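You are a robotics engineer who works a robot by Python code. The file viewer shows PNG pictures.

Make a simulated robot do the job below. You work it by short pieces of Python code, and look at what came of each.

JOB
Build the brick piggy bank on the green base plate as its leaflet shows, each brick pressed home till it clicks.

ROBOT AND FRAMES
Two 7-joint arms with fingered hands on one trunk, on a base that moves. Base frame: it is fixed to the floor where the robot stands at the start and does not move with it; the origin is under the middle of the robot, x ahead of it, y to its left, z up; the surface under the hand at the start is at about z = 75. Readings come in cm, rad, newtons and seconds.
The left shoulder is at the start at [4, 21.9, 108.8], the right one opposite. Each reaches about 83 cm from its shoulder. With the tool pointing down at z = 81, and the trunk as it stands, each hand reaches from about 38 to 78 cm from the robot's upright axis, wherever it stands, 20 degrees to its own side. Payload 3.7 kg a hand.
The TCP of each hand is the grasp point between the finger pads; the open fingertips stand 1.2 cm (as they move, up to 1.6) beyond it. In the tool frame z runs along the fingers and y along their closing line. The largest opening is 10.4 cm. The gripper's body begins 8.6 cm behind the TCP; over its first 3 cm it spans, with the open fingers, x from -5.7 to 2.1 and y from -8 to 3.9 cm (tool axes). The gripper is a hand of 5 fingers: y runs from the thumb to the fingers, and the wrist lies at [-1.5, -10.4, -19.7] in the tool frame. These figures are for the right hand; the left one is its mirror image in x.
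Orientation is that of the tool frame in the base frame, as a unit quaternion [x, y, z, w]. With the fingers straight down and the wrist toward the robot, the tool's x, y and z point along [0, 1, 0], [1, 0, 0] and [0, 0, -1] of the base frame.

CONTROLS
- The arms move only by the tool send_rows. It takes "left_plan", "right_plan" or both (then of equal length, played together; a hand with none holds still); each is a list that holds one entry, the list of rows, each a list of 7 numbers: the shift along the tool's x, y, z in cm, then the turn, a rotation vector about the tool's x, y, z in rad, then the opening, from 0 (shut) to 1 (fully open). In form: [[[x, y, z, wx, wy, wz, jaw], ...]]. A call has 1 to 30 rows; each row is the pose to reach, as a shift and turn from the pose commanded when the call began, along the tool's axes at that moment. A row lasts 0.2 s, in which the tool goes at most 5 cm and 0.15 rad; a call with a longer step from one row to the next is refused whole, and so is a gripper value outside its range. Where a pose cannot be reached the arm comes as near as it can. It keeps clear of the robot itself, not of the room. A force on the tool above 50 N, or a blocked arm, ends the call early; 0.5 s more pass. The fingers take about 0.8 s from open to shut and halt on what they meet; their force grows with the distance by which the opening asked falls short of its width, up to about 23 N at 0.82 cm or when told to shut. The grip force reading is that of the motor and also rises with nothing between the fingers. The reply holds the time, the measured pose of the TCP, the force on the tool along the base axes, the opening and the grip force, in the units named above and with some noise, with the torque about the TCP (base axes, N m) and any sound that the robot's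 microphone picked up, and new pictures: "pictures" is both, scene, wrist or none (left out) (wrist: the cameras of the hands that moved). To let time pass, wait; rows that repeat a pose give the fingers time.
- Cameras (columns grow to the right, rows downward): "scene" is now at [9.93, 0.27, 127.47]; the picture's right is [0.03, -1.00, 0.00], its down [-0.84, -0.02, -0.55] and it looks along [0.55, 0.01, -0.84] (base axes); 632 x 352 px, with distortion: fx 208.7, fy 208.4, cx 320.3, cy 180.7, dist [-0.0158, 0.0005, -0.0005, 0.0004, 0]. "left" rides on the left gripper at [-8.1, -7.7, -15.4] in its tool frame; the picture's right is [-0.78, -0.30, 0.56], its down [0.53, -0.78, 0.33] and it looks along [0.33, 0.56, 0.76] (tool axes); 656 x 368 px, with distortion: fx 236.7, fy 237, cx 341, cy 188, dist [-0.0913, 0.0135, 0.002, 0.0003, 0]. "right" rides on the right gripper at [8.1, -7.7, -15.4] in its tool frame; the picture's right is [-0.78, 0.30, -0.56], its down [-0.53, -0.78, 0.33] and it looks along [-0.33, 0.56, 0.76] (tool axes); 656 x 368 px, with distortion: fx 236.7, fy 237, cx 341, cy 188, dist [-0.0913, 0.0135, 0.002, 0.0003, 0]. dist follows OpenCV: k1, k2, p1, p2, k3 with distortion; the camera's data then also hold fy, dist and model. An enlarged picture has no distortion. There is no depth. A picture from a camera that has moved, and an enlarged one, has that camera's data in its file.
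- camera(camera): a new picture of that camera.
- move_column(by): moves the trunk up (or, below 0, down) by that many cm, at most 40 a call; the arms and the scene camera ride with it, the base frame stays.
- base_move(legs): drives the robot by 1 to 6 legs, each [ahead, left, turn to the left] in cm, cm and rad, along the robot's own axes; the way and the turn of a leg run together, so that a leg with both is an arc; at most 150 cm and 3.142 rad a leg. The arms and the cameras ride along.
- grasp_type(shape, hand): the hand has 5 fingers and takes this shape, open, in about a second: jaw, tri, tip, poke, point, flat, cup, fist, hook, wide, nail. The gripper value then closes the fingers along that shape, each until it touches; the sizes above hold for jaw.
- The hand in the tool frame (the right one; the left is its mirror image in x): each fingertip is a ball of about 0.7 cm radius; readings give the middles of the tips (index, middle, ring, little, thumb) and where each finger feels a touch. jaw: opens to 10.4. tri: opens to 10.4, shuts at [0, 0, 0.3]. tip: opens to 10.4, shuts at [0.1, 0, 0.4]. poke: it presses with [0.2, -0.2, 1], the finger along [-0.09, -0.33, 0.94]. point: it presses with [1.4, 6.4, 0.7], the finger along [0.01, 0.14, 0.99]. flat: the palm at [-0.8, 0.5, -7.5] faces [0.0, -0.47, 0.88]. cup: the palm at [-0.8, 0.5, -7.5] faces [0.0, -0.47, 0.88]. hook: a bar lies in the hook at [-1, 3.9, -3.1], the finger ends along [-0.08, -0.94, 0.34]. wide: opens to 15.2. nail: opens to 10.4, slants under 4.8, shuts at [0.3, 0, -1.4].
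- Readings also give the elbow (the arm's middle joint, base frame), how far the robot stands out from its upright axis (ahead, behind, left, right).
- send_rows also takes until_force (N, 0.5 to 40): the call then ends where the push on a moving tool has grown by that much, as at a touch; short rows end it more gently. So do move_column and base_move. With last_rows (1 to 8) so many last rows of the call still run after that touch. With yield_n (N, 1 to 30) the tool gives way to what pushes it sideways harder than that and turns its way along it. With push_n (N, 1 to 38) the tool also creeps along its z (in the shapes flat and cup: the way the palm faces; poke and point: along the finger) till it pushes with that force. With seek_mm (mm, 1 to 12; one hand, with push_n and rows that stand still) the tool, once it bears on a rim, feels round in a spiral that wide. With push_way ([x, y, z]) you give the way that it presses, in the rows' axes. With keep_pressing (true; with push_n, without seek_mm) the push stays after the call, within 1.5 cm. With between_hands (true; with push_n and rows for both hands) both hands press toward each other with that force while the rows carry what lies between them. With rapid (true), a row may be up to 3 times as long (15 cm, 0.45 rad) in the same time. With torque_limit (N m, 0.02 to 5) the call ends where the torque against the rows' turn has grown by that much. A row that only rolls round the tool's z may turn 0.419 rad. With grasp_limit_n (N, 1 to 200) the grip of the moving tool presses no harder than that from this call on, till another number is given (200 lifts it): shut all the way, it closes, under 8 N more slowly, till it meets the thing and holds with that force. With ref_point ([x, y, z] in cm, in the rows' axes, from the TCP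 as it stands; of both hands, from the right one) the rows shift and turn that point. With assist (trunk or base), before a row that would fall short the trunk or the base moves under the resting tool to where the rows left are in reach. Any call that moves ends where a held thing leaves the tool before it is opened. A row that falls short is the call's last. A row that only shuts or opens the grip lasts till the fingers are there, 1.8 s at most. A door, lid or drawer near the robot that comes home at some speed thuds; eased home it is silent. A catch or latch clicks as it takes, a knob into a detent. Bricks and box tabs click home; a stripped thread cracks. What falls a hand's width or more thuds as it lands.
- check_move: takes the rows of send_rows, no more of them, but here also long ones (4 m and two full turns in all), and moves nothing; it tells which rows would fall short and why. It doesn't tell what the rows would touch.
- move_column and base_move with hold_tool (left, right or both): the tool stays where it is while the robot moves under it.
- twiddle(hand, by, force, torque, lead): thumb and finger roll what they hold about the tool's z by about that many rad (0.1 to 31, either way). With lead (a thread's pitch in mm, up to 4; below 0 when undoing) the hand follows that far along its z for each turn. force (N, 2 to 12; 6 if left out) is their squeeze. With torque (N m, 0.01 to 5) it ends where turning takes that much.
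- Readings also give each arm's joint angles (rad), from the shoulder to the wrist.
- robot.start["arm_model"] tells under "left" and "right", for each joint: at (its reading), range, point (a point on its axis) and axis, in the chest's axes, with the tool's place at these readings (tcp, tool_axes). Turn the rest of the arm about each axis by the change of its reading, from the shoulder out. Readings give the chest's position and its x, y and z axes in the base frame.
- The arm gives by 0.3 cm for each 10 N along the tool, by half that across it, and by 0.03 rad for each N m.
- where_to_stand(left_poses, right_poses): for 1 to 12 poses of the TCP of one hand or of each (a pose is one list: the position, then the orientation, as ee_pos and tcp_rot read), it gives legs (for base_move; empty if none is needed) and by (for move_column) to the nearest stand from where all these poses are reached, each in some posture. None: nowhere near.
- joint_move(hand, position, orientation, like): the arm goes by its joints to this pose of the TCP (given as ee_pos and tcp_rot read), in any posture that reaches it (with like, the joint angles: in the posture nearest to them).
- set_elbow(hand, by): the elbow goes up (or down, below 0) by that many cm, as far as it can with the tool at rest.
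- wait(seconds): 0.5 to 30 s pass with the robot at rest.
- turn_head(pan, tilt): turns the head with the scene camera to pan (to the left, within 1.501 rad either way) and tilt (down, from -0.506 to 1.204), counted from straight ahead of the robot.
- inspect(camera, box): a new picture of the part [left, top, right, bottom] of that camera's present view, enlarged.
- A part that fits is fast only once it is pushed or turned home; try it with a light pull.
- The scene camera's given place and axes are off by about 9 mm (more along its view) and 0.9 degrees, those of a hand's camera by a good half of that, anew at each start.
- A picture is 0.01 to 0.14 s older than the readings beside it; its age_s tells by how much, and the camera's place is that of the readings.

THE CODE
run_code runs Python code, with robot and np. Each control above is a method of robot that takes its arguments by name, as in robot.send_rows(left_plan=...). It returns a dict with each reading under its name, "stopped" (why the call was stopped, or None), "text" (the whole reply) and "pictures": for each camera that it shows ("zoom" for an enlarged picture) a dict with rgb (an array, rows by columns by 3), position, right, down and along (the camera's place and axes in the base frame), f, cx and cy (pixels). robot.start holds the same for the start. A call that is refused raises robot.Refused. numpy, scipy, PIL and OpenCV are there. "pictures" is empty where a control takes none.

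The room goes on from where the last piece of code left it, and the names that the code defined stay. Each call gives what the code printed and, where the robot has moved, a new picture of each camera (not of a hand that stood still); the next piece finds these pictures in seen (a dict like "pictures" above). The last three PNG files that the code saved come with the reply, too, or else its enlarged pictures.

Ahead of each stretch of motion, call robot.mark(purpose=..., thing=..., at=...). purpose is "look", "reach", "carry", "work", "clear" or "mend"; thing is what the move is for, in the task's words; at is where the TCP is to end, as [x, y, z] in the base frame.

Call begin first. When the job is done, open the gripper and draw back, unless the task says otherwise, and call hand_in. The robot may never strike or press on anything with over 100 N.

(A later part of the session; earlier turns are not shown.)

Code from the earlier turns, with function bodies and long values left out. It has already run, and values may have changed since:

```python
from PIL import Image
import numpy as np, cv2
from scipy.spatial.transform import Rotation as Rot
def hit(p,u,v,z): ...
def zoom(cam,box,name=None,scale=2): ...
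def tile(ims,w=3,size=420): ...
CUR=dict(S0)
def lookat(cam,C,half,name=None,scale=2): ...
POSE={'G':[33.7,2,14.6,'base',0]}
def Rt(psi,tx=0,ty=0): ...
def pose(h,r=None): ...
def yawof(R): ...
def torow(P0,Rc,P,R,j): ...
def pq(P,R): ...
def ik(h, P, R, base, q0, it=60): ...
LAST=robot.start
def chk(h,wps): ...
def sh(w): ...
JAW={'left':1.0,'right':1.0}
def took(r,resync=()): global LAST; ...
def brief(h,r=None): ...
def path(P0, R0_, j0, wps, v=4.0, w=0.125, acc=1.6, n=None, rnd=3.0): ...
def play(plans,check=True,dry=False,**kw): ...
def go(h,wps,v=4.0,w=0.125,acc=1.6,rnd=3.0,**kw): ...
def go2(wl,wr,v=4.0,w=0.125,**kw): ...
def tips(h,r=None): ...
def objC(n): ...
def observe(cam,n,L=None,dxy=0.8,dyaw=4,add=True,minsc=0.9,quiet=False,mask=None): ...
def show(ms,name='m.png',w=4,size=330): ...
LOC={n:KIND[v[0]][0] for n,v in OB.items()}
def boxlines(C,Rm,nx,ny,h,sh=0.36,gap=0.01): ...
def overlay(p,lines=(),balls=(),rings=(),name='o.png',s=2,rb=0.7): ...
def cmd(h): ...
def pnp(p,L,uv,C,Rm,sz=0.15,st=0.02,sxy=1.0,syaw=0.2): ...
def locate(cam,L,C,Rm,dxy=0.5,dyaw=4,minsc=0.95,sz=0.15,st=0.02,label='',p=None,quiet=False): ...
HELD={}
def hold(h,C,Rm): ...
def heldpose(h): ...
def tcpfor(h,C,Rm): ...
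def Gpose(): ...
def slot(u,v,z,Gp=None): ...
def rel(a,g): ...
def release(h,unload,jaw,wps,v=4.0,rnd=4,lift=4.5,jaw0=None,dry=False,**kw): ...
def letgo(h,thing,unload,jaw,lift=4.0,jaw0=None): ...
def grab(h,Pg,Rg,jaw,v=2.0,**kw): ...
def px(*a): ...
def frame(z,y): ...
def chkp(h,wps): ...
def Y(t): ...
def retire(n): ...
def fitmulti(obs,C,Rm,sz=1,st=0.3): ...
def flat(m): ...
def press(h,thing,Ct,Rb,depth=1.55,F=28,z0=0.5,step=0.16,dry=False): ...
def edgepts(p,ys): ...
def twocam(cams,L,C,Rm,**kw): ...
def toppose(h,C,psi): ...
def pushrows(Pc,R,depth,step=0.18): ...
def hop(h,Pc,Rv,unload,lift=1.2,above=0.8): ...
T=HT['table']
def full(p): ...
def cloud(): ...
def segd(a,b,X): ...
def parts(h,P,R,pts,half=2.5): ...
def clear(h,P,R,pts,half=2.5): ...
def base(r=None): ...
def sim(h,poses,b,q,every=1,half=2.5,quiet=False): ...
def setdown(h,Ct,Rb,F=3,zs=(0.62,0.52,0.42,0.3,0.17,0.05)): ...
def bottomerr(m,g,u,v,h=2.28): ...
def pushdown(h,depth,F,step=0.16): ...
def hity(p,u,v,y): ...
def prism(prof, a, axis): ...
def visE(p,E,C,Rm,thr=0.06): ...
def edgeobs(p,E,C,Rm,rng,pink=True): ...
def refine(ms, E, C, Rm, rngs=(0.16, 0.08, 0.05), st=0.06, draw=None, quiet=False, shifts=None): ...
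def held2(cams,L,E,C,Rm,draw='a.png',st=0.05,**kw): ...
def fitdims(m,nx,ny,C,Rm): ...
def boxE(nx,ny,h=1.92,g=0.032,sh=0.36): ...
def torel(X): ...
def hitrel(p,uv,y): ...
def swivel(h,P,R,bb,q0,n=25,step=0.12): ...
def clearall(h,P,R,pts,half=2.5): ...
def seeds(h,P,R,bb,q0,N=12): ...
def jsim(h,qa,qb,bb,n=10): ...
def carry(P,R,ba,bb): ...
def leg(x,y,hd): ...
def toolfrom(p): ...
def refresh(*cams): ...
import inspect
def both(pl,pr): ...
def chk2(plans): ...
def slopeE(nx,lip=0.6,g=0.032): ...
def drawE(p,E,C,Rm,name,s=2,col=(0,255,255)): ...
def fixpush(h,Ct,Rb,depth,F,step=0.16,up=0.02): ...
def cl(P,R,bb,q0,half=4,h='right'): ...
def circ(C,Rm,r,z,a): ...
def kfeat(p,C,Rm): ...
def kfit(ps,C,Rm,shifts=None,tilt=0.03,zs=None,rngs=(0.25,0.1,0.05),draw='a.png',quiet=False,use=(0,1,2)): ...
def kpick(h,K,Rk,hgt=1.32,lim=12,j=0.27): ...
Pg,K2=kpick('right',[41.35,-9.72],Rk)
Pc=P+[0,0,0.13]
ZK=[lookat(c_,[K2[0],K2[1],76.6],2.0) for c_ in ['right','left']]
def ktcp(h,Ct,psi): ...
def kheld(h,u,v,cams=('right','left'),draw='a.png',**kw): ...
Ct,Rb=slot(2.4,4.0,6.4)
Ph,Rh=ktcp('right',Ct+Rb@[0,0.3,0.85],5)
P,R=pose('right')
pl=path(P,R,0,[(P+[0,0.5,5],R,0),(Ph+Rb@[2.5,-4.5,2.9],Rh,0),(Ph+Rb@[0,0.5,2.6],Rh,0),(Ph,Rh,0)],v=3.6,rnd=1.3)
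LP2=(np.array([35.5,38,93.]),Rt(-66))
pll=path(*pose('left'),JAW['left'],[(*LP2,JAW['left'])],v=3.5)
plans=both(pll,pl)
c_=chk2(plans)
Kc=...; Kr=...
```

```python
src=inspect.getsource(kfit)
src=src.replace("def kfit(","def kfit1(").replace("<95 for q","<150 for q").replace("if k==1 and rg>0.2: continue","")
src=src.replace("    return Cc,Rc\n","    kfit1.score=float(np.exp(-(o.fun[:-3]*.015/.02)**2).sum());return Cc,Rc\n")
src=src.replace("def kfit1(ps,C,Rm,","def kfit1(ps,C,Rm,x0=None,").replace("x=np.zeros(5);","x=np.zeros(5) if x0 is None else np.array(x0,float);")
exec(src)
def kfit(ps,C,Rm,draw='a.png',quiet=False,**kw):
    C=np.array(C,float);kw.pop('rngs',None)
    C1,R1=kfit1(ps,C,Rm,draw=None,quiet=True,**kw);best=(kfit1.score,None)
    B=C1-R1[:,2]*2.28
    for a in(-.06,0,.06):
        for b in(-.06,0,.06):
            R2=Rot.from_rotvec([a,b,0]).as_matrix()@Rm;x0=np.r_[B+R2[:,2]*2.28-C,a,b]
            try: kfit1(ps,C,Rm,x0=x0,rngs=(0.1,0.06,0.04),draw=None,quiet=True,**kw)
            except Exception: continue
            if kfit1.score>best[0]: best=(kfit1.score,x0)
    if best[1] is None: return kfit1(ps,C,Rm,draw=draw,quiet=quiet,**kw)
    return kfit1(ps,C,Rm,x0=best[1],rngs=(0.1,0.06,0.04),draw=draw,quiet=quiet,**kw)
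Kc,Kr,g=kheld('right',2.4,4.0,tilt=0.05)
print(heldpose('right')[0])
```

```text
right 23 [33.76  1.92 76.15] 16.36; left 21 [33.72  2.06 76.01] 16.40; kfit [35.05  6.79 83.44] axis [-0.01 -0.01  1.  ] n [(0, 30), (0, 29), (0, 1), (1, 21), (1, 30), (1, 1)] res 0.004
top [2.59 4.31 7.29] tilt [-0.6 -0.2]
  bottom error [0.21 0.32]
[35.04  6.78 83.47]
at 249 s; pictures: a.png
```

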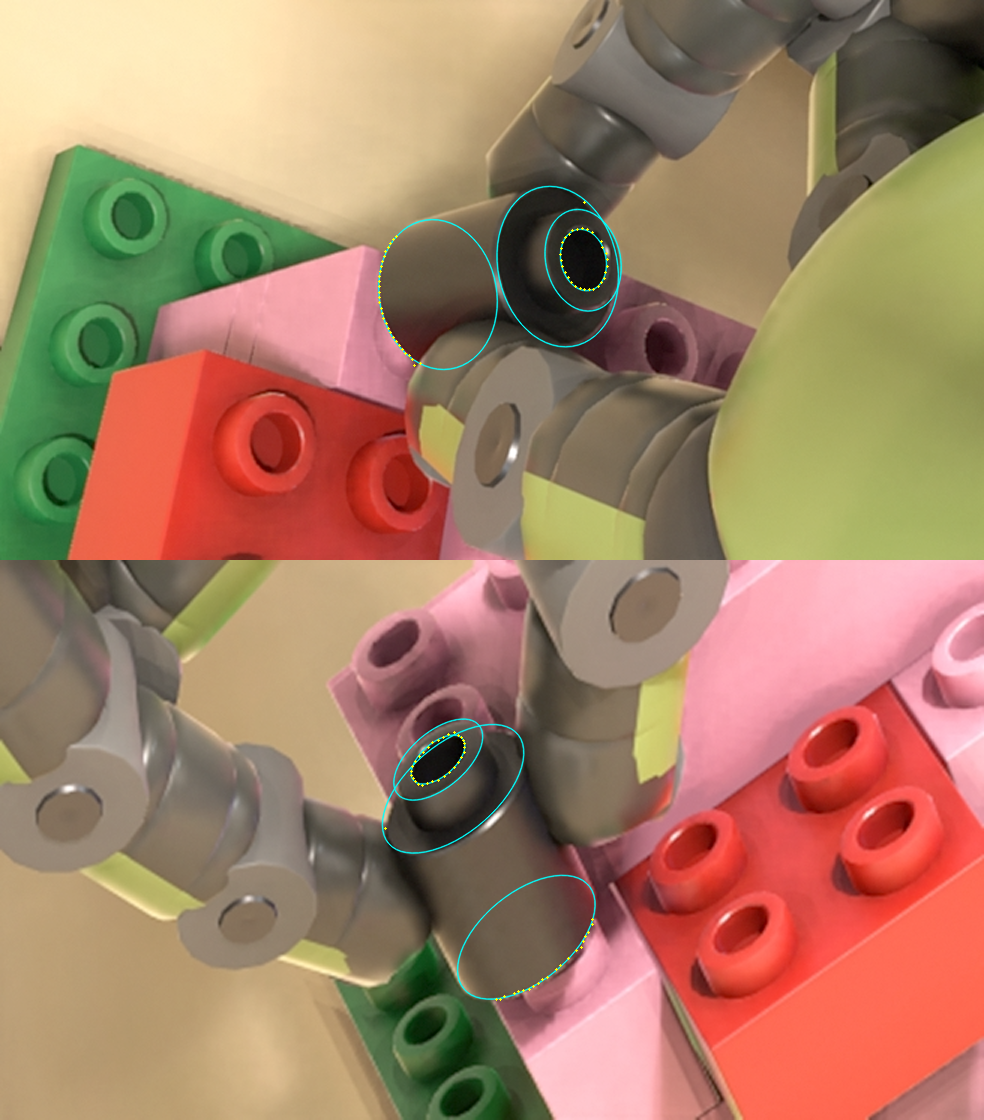

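```python
hold('right',Kc,Kr)
def ksetdown(h,Ct,psi,F=2.5,zs=(0.66,0.55,0.46,0.38,0.28,0.17,0.05)):
    Pe,Re=ktcp(h,Ct,psi);return play({h:[(Pe+[0,0,z],Re,JAW[h]) for z in zs]},until_force=F)
Ct,Rb=slot(2.4,4.01,6.4,Gp=flat(g))
r=ksetdown('right',Ct,5)
Kc,Kr,g=kheld('right',2.4,4.0,tilt=0.05)
```

```text
t 251.0 right [35.15  6.15 82.13] yaw 5.0 z-axis [ 0.02 -0.11 -0.99] F [0.0, -0.4, 0.4] T [0.01, 0.02, 0.0] w 1.24 grip 12.6 stop stopped in row 7 (right hand): the force on the tool changed by as much as was asked; the commanded pose now lies on the row's line, as far along as the tool got {'right_touch': [[0.09, 0.69, 0.35], None, None, None, [0.24, -0.8, 0.17]], "right joints allow a turn about the tool's z of": [1.396, -4.189], 'stopped in row 7 (right hand)': "the force on the tool changed by as much as was asked; the commanded pose now lies on the row's line, as far along as the tool got"}
right 22 [33.71  1.83 76.11] 16.23; left 20 [33.71  1.99 76.  ] 16.27; kfit [35.02  6.31 82.71] axis [0.02 0.01 1.  ] n [(0, 27), (0, 30), (0, 9), (1, 7), (1, 16), (1, 8)] res 0.007
top [2.51 3.94 6.6 ] tilt [1.1 0.1]
  bottom error [ 0.07 -0.06]
at 251 s; pictures: scene, right, a.png
```

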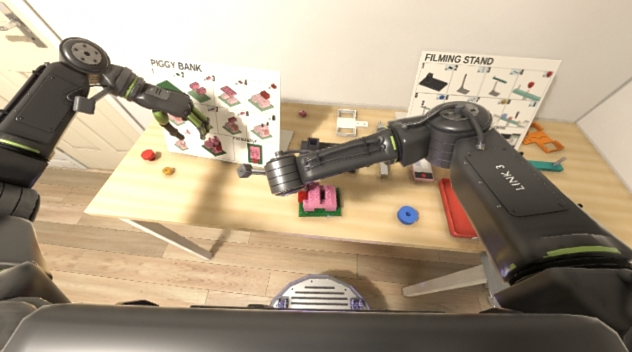

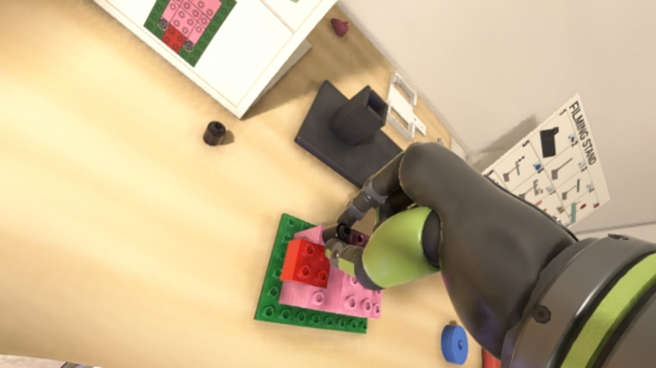

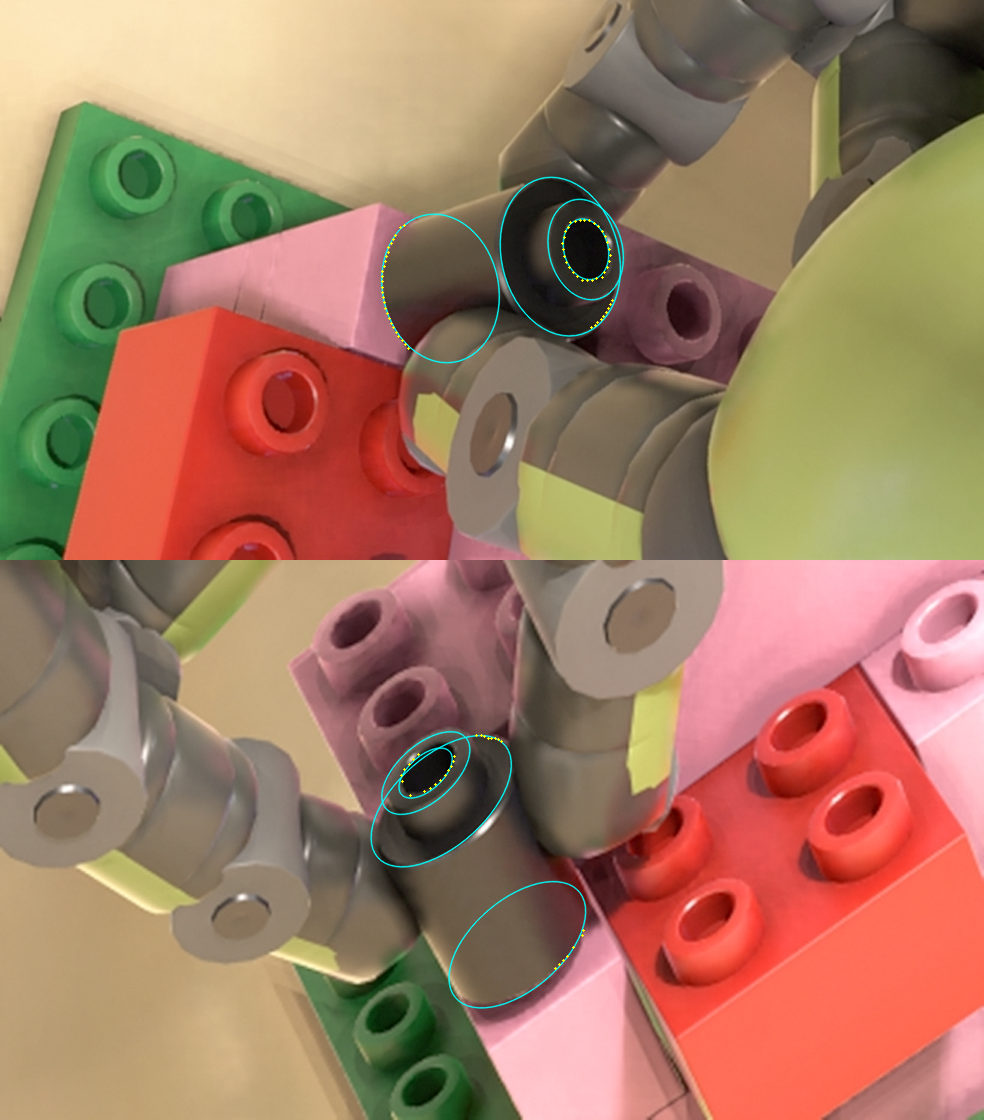

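```python
def ksingle(h,u,v,z,cams=('right','left')):
    C_,R_=heldpose(h);ims=[];out=[]
    for cam in cams:
        g=locate(cam,LOC['G'],*Gpose(),label='G',st=0.004,quiet=True)
        loc=Gpose()[1].T@(C_-Gpose()[0]);c0=g['C']+g['R']@[loc[0],loc[1],z]
        p=lookat(cam,c0+[0,0,-0.9],1.9)
        Kc,Kr=kfit([p],c0,R_,tilt=0.03,zs=0.002,draw='t.png');ims.append(np.array(Image.open('t.png')))
        print(cam,'top',g['R'].T@(Kc-g['C']),end=' ');bottomerr(dict(C=Kc,R=Kr),g,u,v);out.append((Kc,Kr,g))
    import os;os.remove('t.png')
    w=min(i.shape[1] for i in ims);Image.fromarray(np.vstack([i[:,:w] for i in ims])).save('a.png');return out
print(heldpose('right')[0])
o=ksingle('right',2.4,4.0,6.73)
```

```text
[34.85  6.31 82.81]
kfit [34.94  6.4  82.84] axis [0.01 0.02 1.  ] n [(0, 28), (0, 30), (0, 10)] res 0.007
right top [2.45 4.05 6.73]   bottom error [0.02 0.01]
kfit [34.92  6.65 82.72] axis [ 0.04 -0.07  1.  ] n [(0, 14), (0, 25), (0, 12)] res 0.008
left top [2.47 4.13 6.73]   bottom error [0.03 0.31]
at 251 s; pictures: a.png
```

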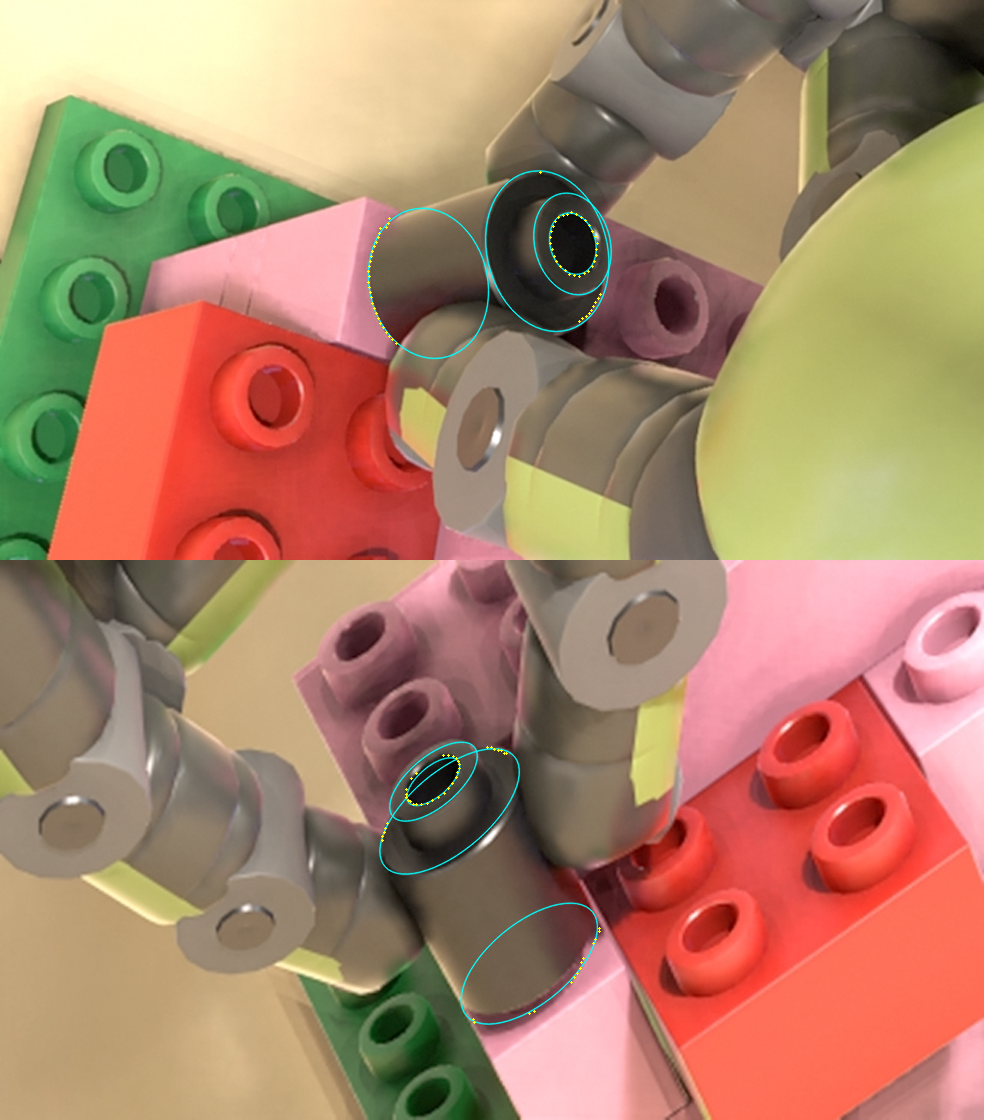

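```python
robot.mark(purpose='work',thing='black round brick (eye)',at=[float(v) for v in pose('right')[0]-[0,0,0.33]])
r=pushdown('right',1.1,9,step=0.12)
refresh('right','left')
z=lookat('left',slot(2.4,4,5.5)[0],2.0,'b.png');z=lookat('right',slot(2.4,4,5.5)[0],2.0,'a.png')
```

```text
t 253.1 right [35.18  6.11 81.86] yaw 5.0 z-axis [ 0.02 -0.11 -0.99] F [-0.2, 0.1, 1.5] T [-0.03, 0.0, -0.05] w 1.29 grip 11.7 stop stopped in row 8 (right hand): the force on the tool changed by as much as was asked; the commanded pose now lies on the row's line, as far along as the tool got {'right_touch': [[0.14, 0.72, 0.36], None, None, None, [0.03, -0.76, 0.16]], "right joints allow a turn about the tool's z of": [1.396, -1.396], 'heard': 'click, pop', 'stopped in row 8 (right hand)': "the force on the tool changed by as much as was asked; the commanded pose now lies on the row's line, as far along as the tool got"}
at 253 s; pictures: scene, right, b.png, a.png
```

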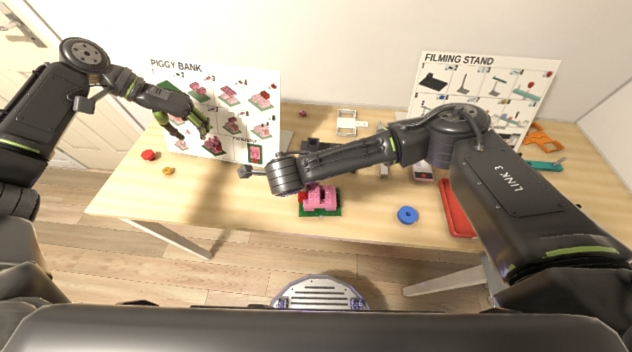

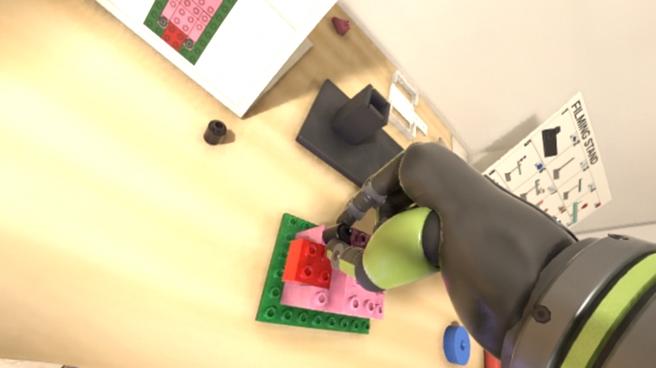

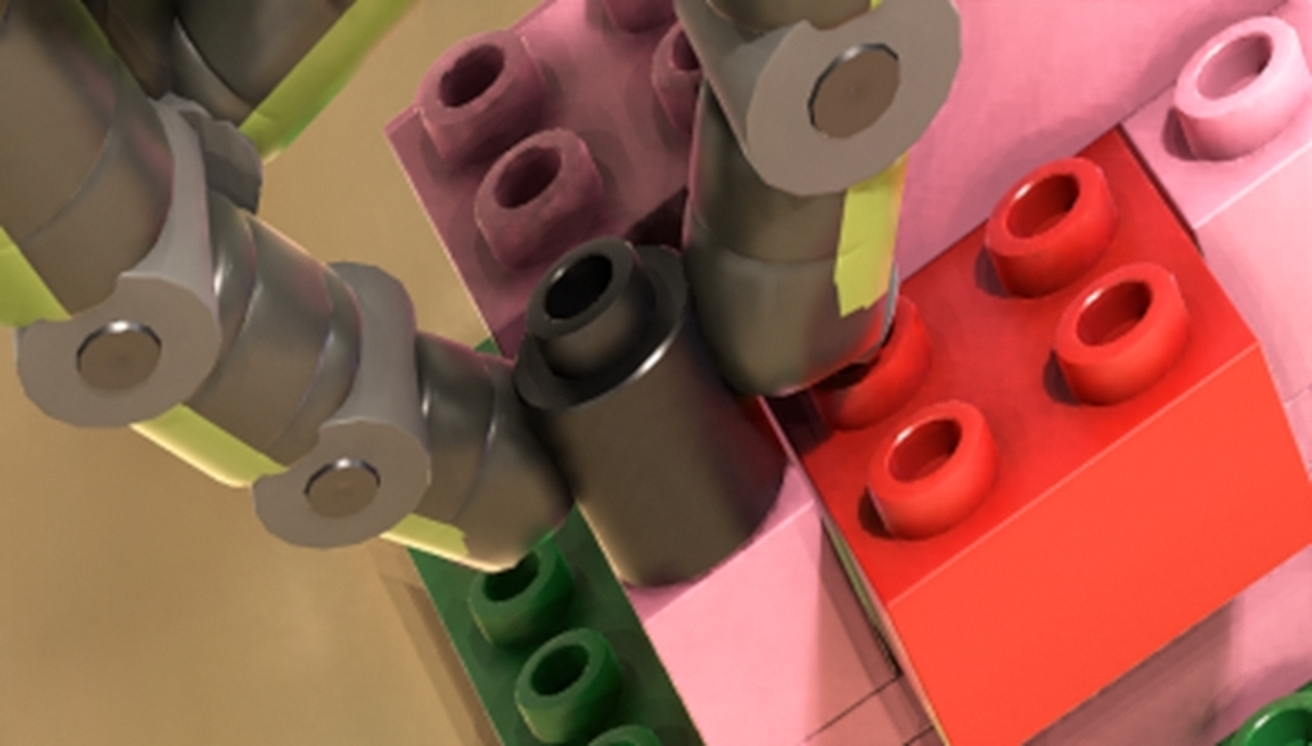

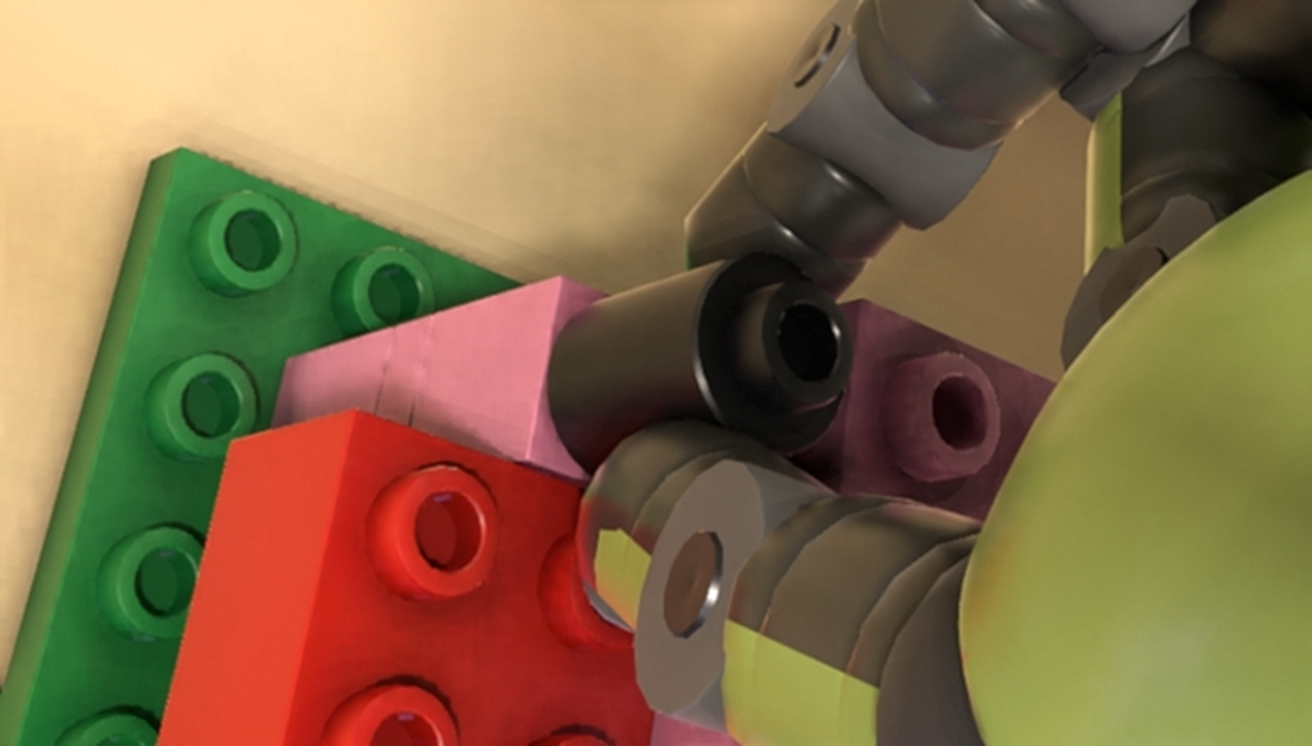

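```python
print(r['text'])
Kc,Kr,g=kheld('right',2.4,4.0,tilt=0.05)
```

```text
clock: 253.1
left_ee_pos: [35.44, 37.97, 92.83]
left_tcp_rot: [0.978, 0.208, -0.001, 0.002]
left_ft_force: [0.6, 0.2, 0.5]
left_ft_torque: [-0.02, -0.01, 0.01]
left_width: 4.13
left_grip_force: 0.1
left_shape: tri
left_fingertips: [[-0.89, 2.8, 0.39], [0.91, 2.8, 0.38], [2.52, -0.72, -5.61], [3.56, -0.84, -6.17], [0.04, -2.9, 0.25]]
left_joint angles: [1.056, 1.014, -0.812, 1.306, 1.836, -1.557, -1.18]
left_elbow: [3.88, 43.28, 106.9]
right_ee_pos: [35.18, 6.11, 81.86]
right_tcp_rot: [0.675, 0.736, -0.034, 0.042]
right_ft_force: [-0.2, 0.1, 1.5]
right_ft_torque: [-0.03, 0.0, -0.05]
right_width: 1.29
right_grip_force: 11.7
right_shape: tip
right_fingertips: [[0.15, 1.15, 0.4], [-0.83, -0.29, -5.85], [-2.5, -0.43, -6.57], [-3.65, -0.55, -7.14], [0.12, -1.37, 0.18]]
right_touch: [[0.14, 0.72, 0.36], -, -, -, [0.03, -0.76, 0.16]]
right_joint angles: [1.382, 0.054, -1.829, 1.787, 0.754, -1.695, 1.934]
right_elbow: [35.26, -20.49, 108.36]
right joints allow a turn about the tool's z of: [1.396, -1.396]
trunk travel left (down, up): [-38.5, 8.7]
robot x, y, heading: [-4.26, -8.36, 0.247]
stands out: [56.1, 35.3, 55.5, 27.8]
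chest position: [-4.04, -7.91, 114.75]
chest axes: [[0.97, 0.2431, -0.0021], [-0.2431, 0.97, -0.0021], [0.0015, 0.0025, 1.0]]
head pan, tilt: [0.026, 0.991]
heard: click, pop
stopped in row 8 (right hand): the force on the tool changed by as much as was asked; the commanded pose now lies on the row's line, as far along as the tool got
right 20 [33.8   1.8  76.15] 16.36; left 20 [33.74  2.05 76.03] 16.41; kfit [35.13  6.24 82.43] axis [ 0.04 -0.01  1.  ] n [(0, 31), (0, 30), (0, 9), (1, 32), (1, 17), (1, 4)] res 0.009
top [2.51 3.89 6.28] tilt [ 2.  -0.8]
  bottom error [ 0.03 -0.08]
at 253 s; pictures: a.png
```

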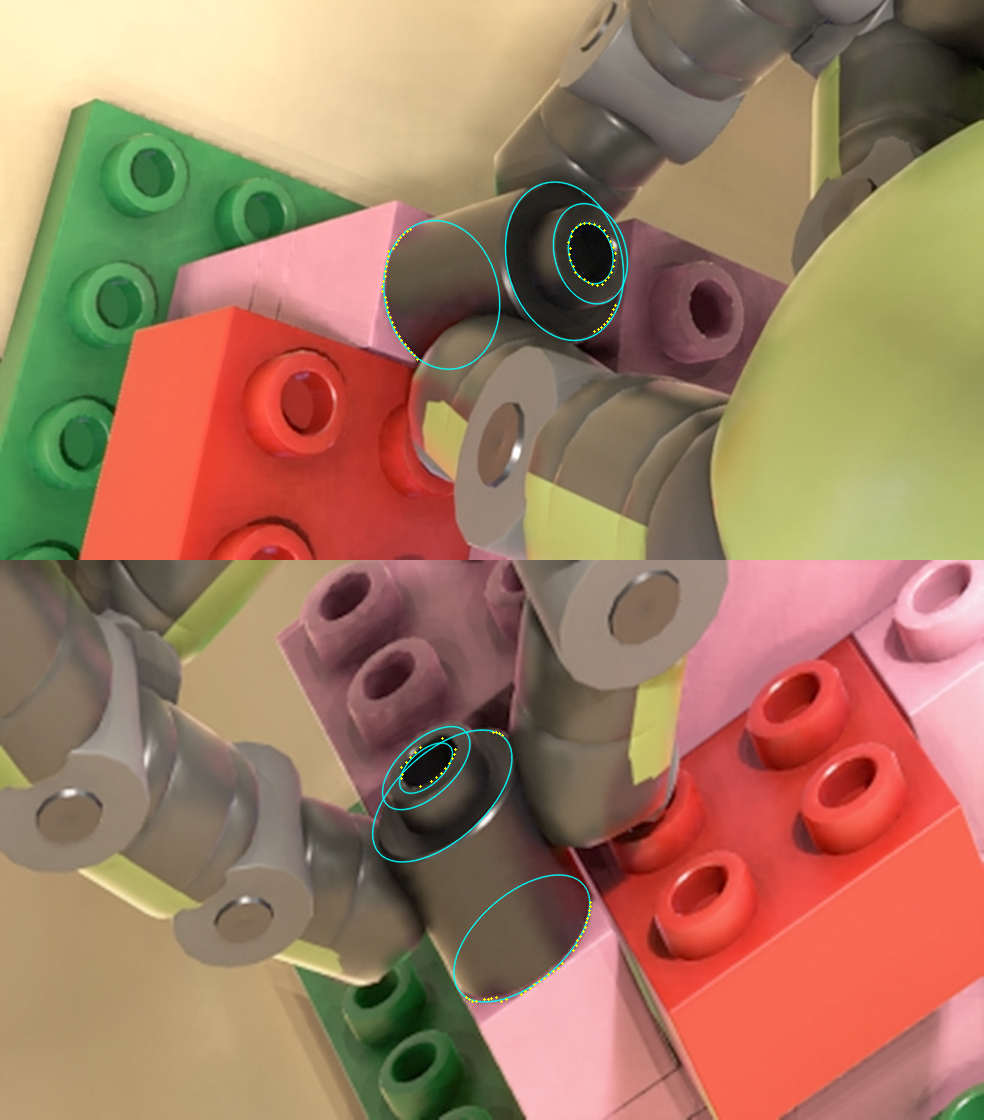

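```python
P,R=pose('right');Rb=Gpose()[1]
rows=[(P+Rb@[-0.06,0.03,0],R,0),(P+Rb@[-0.09,0.04,-0.1],R,0),(P+Rb@[-0.11,0.04,-0.2],R,0),(P+Rb@[-0.12,0.04,-0.28],R,0)]
r=play({'right':rows})
print([l for l in r['text'].split('\n') if 'heard' in l])
Kc,Kr,g=kheld('right',2.4,4.0,tilt=0.05)
```

```text
t 254.1 right [34.96  6.21 81.74] yaw 4.8 z-axis [ 0.02 -0.11 -0.99] F [0.7, 0.1, 7.1] T [0.05, 0.01, -0.01] w 1.3 grip 11.7 stop None {'right_touch': [[0.19, 0.67, 0.45], None, None, None, [0.19, -1.05, 0.42]], "right joints allow a turn about the tool's z of": [1.396, -1.396], 'heard': 'click'}
['heard: click']
right 20 [33.79  1.84 76.04] 16.55; left 21 [33.7   2.03 76.01] 16.53; kfit [35.07  6.26 82.34] axis [ 0.03 -0.01  1.  ] n [(0, 31), (0, 30), (0, 4), (1, 30), (1, 20), (1, 5)] res 0.010
top [2.48 3.88 6.29] tilt [ 1.5 -1.1]
  bottom error [ 0.02 -0.07]
at 254 s; pictures: scene, a.png
```

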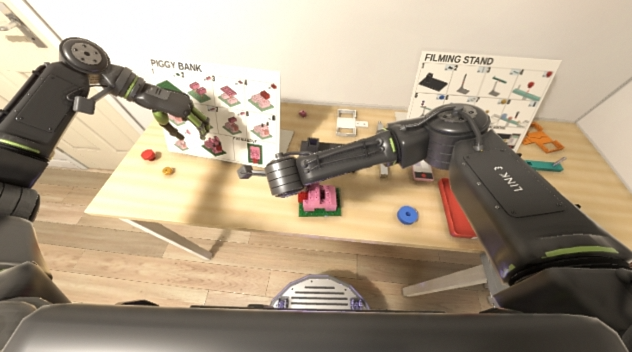

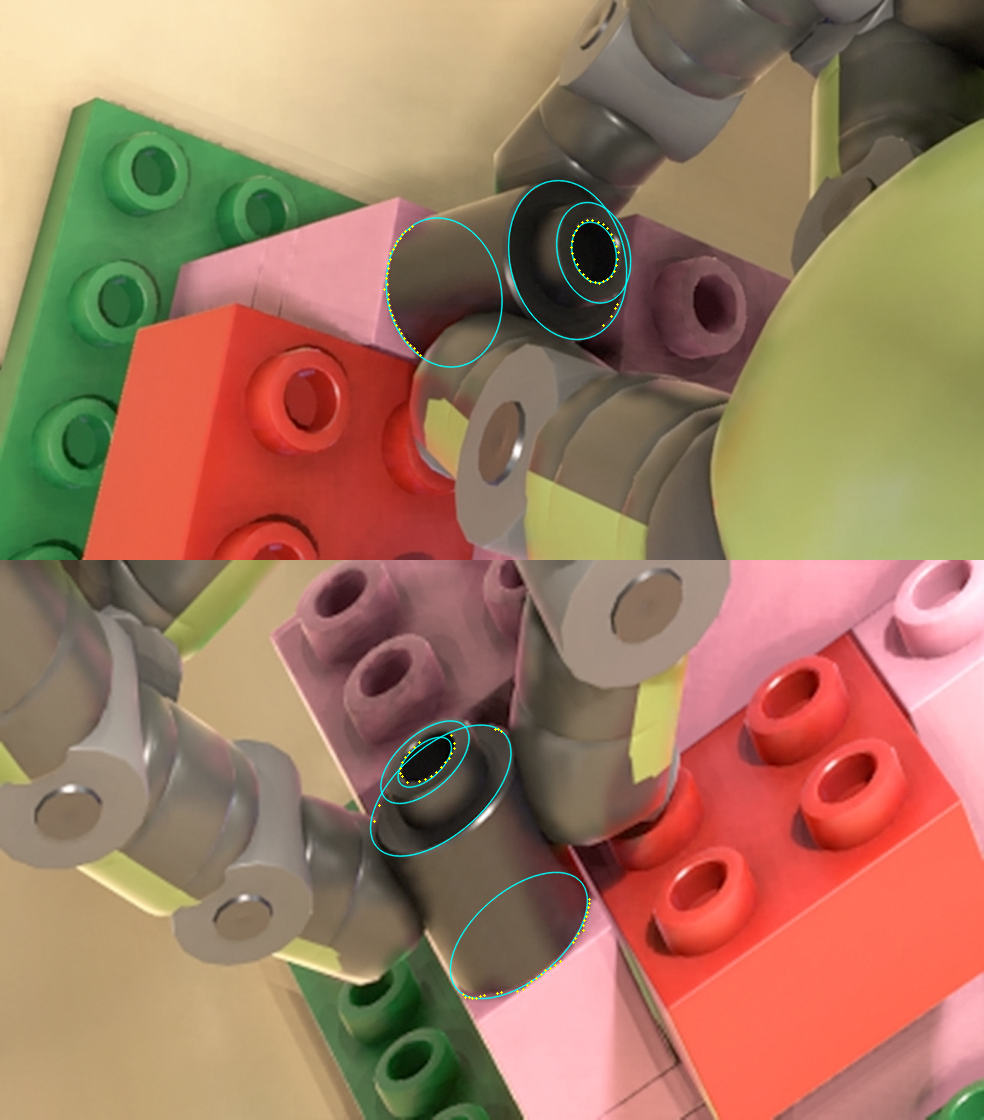

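```python
def softlet(h,thing,jaw,up=0.1,lift=3.0):
    P,R=pose(h);robot.mark(purpose='clear',thing=thing,at=[float(v) for v in P+[0,0,lift]])
    r=play({h:[(P+[0,0,up*.3],R,jaw),(P+[0,0,up],R,jaw),(P+[0,0,0.6],R,jaw),(P+[0,0,1.6],R,jaw),(P+[0,0,lift-.2],R,jaw),(P+[0,0,lift+.3],R,jaw)]})
    print('heard:',[l for l in r['text'].split('\n') if 'heard' in l]);return r
r=softlet('right','black round brick (eye)',0.24,up=0.15)
refresh('right','left')
def kplaced(u,v,cams=('right','left')):
    ims=[]
    for cam in cams:
        g=locate(cam,LOC['G'],*Gpose(),label='G',st=0.004,quiet=True);c0=g['C']+g['R']@[u,v,6.4]
        p=lookat(cam,c0+[0,0,-0.9],1.9)
        Kc,Kr=kfit([p],c0,np.eye(3),tilt=0.03,zs=0.002,draw='t.png',quiet=True);ims.append(np.array(Image.open('t.png')))
        print(cam,'G',g['C'],'top',g['R'].T@(Kc-g['C']),end=' ');bottomerr(dict(C=Kc,R=Kr),g,u,v)
    import os;os.remove('t.png')
    w=min(i.shape[1] for i in ims);Image.fromarray(np.vstack([i[:,:w] for i in ims])).save('a.png')
kplaced(2.4,4.0)
```

```text
t 257.0 right [34.85  6.22 84.66] yaw 5.1 z-axis [ 0.02 -0.1  -0.99] F [-0.6, -0.2, -0.1] T [-0.01, -0.03, 0.01] w 2.36 grip 0.0 stop None {"right joints allow a turn about the tool's z of": [1.396, -4.363]}
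heard: []
right G [33.68  1.89 76.08] top [2.43 3.98 6.4 ]   bottom error [-0.01 -0.02]
left G [33.68  2.   76.  ] top [2.44 4.   6.4 ]   bottom error [0.02 0.09]
at 257 s; pictures: scene, right, a.png
```

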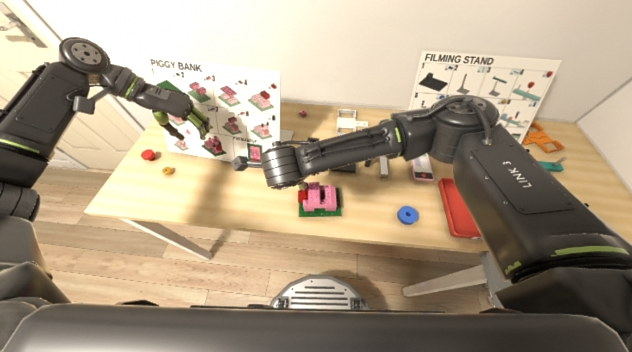

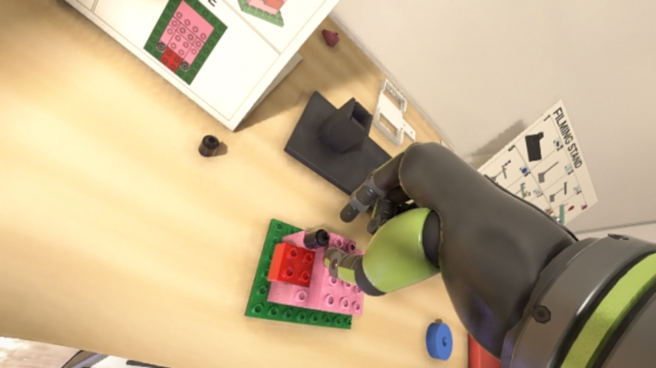

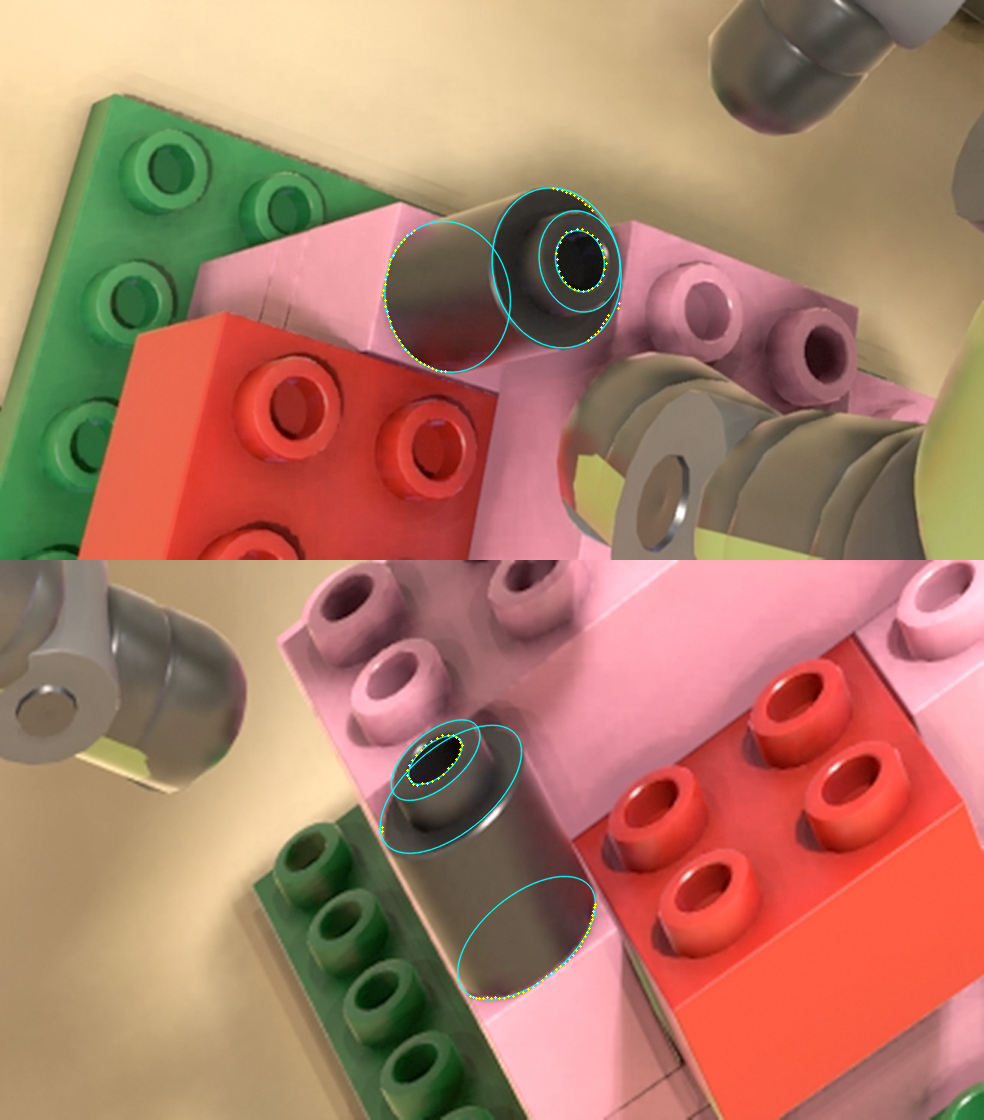

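```python
POSE['G'][:3]=[33.68,1.92,16.4]
z=lookat('right',[38.06,18.8,76.6],2.0);K1,_=kfit([z],[38.06,18.8,T+2.28],np.eye(3),tilt=0.001,zs=0.001,draw='a.png')
bb=base();q0=np.array(LAST['right_joint angles'])
for psi in (18,30,45,60):
    for dz in (0,):
        print(psi,*cl([K1[0],K1[1],T+1.62+dz],Rt(psi,0,-5),bb,q0,half=2.1))
print(hit(CUR['right'],236,131,T),hit(CUR['right'],338,0,T+10))
```

```text
kfit [38.04 18.76 77.34] axis [-0.  0.  1.] n [(0, 33), (0, 29), (0, 35)] res 0.010
18 [ 1.28 -0.24 -1.86  1.18  0.71 -1.31  1.59] 0.0 {'upper': 20.7, 'fore': 12.6, 'wrist': 7.5, 'palm': 2.6, 'cam': 15.7, 'fing': 0.8, 'thumb': 4.7}
30 [ 1.3  -0.18 -1.88  1.26  0.7  -1.18  1.45] 0.0 {'upper': 21.8, 'fore': 12.0, 'wrist': 6.8, 'palm': 2.5, 'cam': 14.4, 'fing': 1.0, 'thumb': 4.6}
45 [ 1.34 -0.11 -1.91  1.32  0.72 -0.99  1.25] 0.0 {'upper': 23.4, 'fore': 11.1, 'wrist': 6.2, 'palm': 2.4, 'cam': 13.0, 'fing': 1.3, 'thumb': 4.4}
60 [ 1.38 -0.06 -1.95  1.33  0.82 -0.78  1.  ] 0.0001 {'upper': 25.1, 'fore': 10.7, 'wrist': 5.8, 'palm': 2.5, 'cam': 11.7, 'fing': 1.7, 'thumb': 4.0}
[42.13 18.16 75.06] [61.34 20.82 85.06]
at 257 s; pictures: a.png
```

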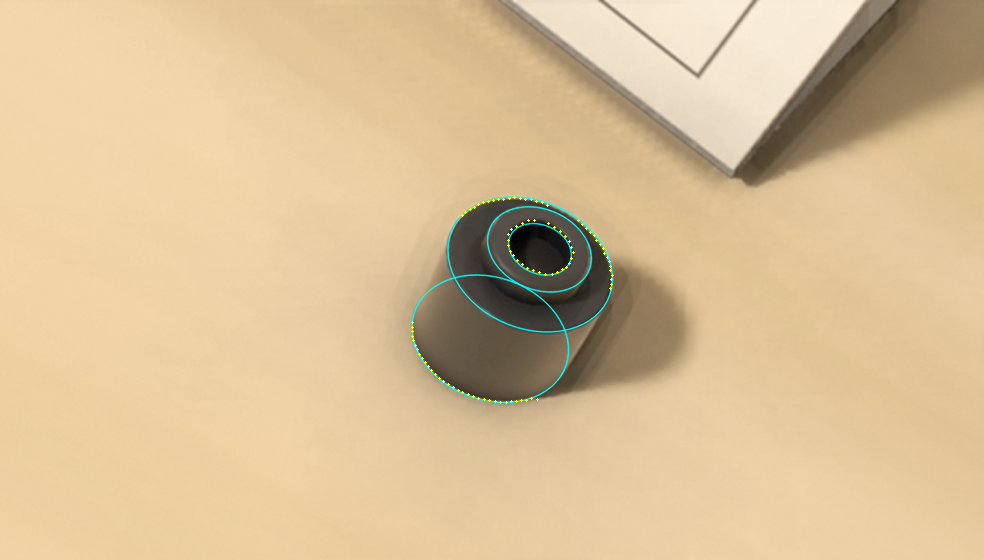

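```python
Rk=Rt(42,0,-5);K=K1
Pg=np.array([K[0],K[1],T+1.32+0.38])-Rk[:,0]*0.1+Rk[:,1]*0.12;Pg[:2]-=Rk[:2,2]*0.3
robot.mark(purpose='reach',thing='second black round brick (eye)',at=[float(v) for v in Pg])
pl=path(*pose('right'),JAW['right'],[(np.array([36.6,15.5,84.2]),Rt(34,0,-5),0.3),(Pg+[-0.1,0,3.2],Rk,0.3),(Pg+[0,0,0.5],Rk,0.29)],v=3.2,rnd=1.6)
c_=chk2({'right':pl});print(c_)
if 'every row' in c_:
    r=play({'right':pl})
    refresh('right');z=lookat('right',[K[0],K[1],76.6],2.0)
    K2,_=kfit([z],[K[0],K[1],T+2.28],np.eye(3),tilt=0.001,zs=0.001,draw='b.png')
    P,R=pose('right');Pg2=Pg+np.r_[K2[:2]-np.array(K[:2]),0];print('tool error',R.T@(P-Pg2),LAST['right_fingertips'])
```

```text
every row is in reach
t 259.3 right [38.15 18.67 77.17] yaw 42.1 z-axis [ 0.06 -0.07 -1.  ] F [-0.3, 0.4, -1.1] T [0.0, 0.01, 0.01] w 2.95 grip 0.1 stop None {"right joints allow a turn about the tool's z of": [0.698, -1.571]}
kfit [37.92 18.71 77.34] axis [-0.  0.  1.] n [(0, 37), (0, 30), (0, 10)] res 0.003
tool error [-0.15 -0.02 -0.26] [[-0.01, 2.26, 0.41], [-0.92, -0.44, -4.73], [-2.51, -0.77, -5.51], [-3.59, -0.78, -6.2], [-0.05, -2.35, 0.37]]
at 259 s; pictures: scene, right, b.png
```

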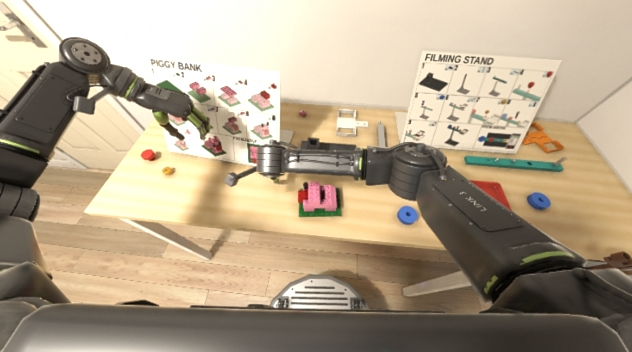

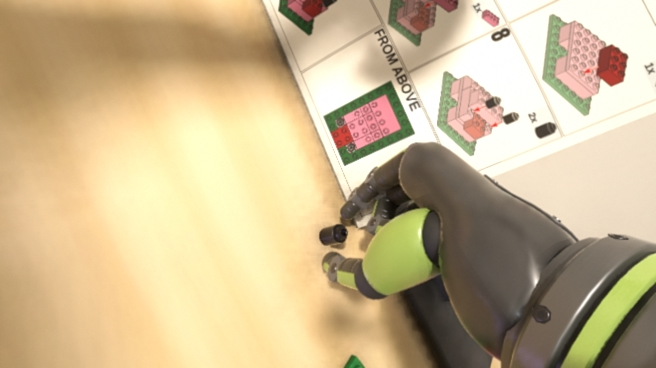

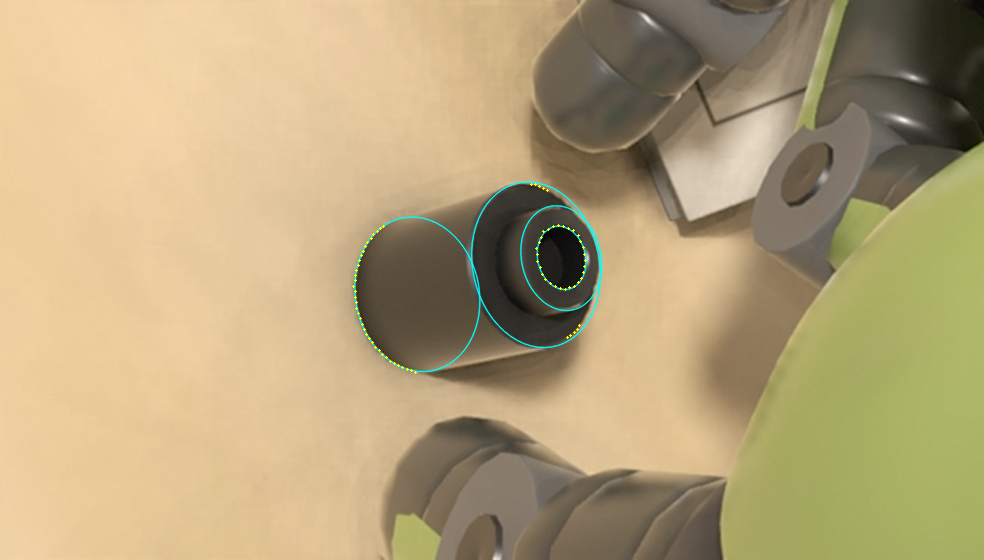

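```python
z=zoom('right',[315,70,425,175],'c.png',1.6)
Pc=Pg2+[0,0,-0.04]
r=play({'right':[((P+Pc)/2,Rk,JAW['right']),(Pc,Rk,JAW['right']),(Pc,Rk,0.0)]},grasp_limit_n=12)
refresh('right')
z=lookat('right',[K2[0],K2[1],76.6],2.0)
Kc,Kr=kfit([z],K2,np.eye(3),tilt=0.03,zs=0.01,draw='b.png')
hold('right',Kc,Kr);print(HELD['right'],LAST['right_fingertips'])
```

```text
t 261.1 right [38.29 18.8  76.78] yaw 42.1 z-axis [ 0.06 -0.06 -1.  ] F [-0.2, 0.7, -0.5] T [-0.01, 0.0, 0.05] w 1.42 grip 12.4 stop None {'right_touch': [[0.23, 0.62, 0.19], None, None, None, [0.08, -0.82, 0.14]], "right joints allow a turn about the tool's z of": [0.698, -1.571]}
kfit [38.13 18.7  77.34] axis [0.05 0.02 1.  ] n [(0, 34), (0, 30), (0, 14)] res 0.006
(array([ 0.04, -0.08, -0.46]), array([[-0.66,  0.74, -0.11],
       [ 0.74,  0.67,  0.05],
       [ 0.11, -0.05, -0.99]])) [[0.07, 1.11, 0.34], [-0.93, -0.42, -5.25], [-2.56, -0.67, -6.05], [-3.54, -0.84, -6.68], [0.03, -1.4, 0.27]]
at 261 s; pictures: scene, right, c.png, b.png
```

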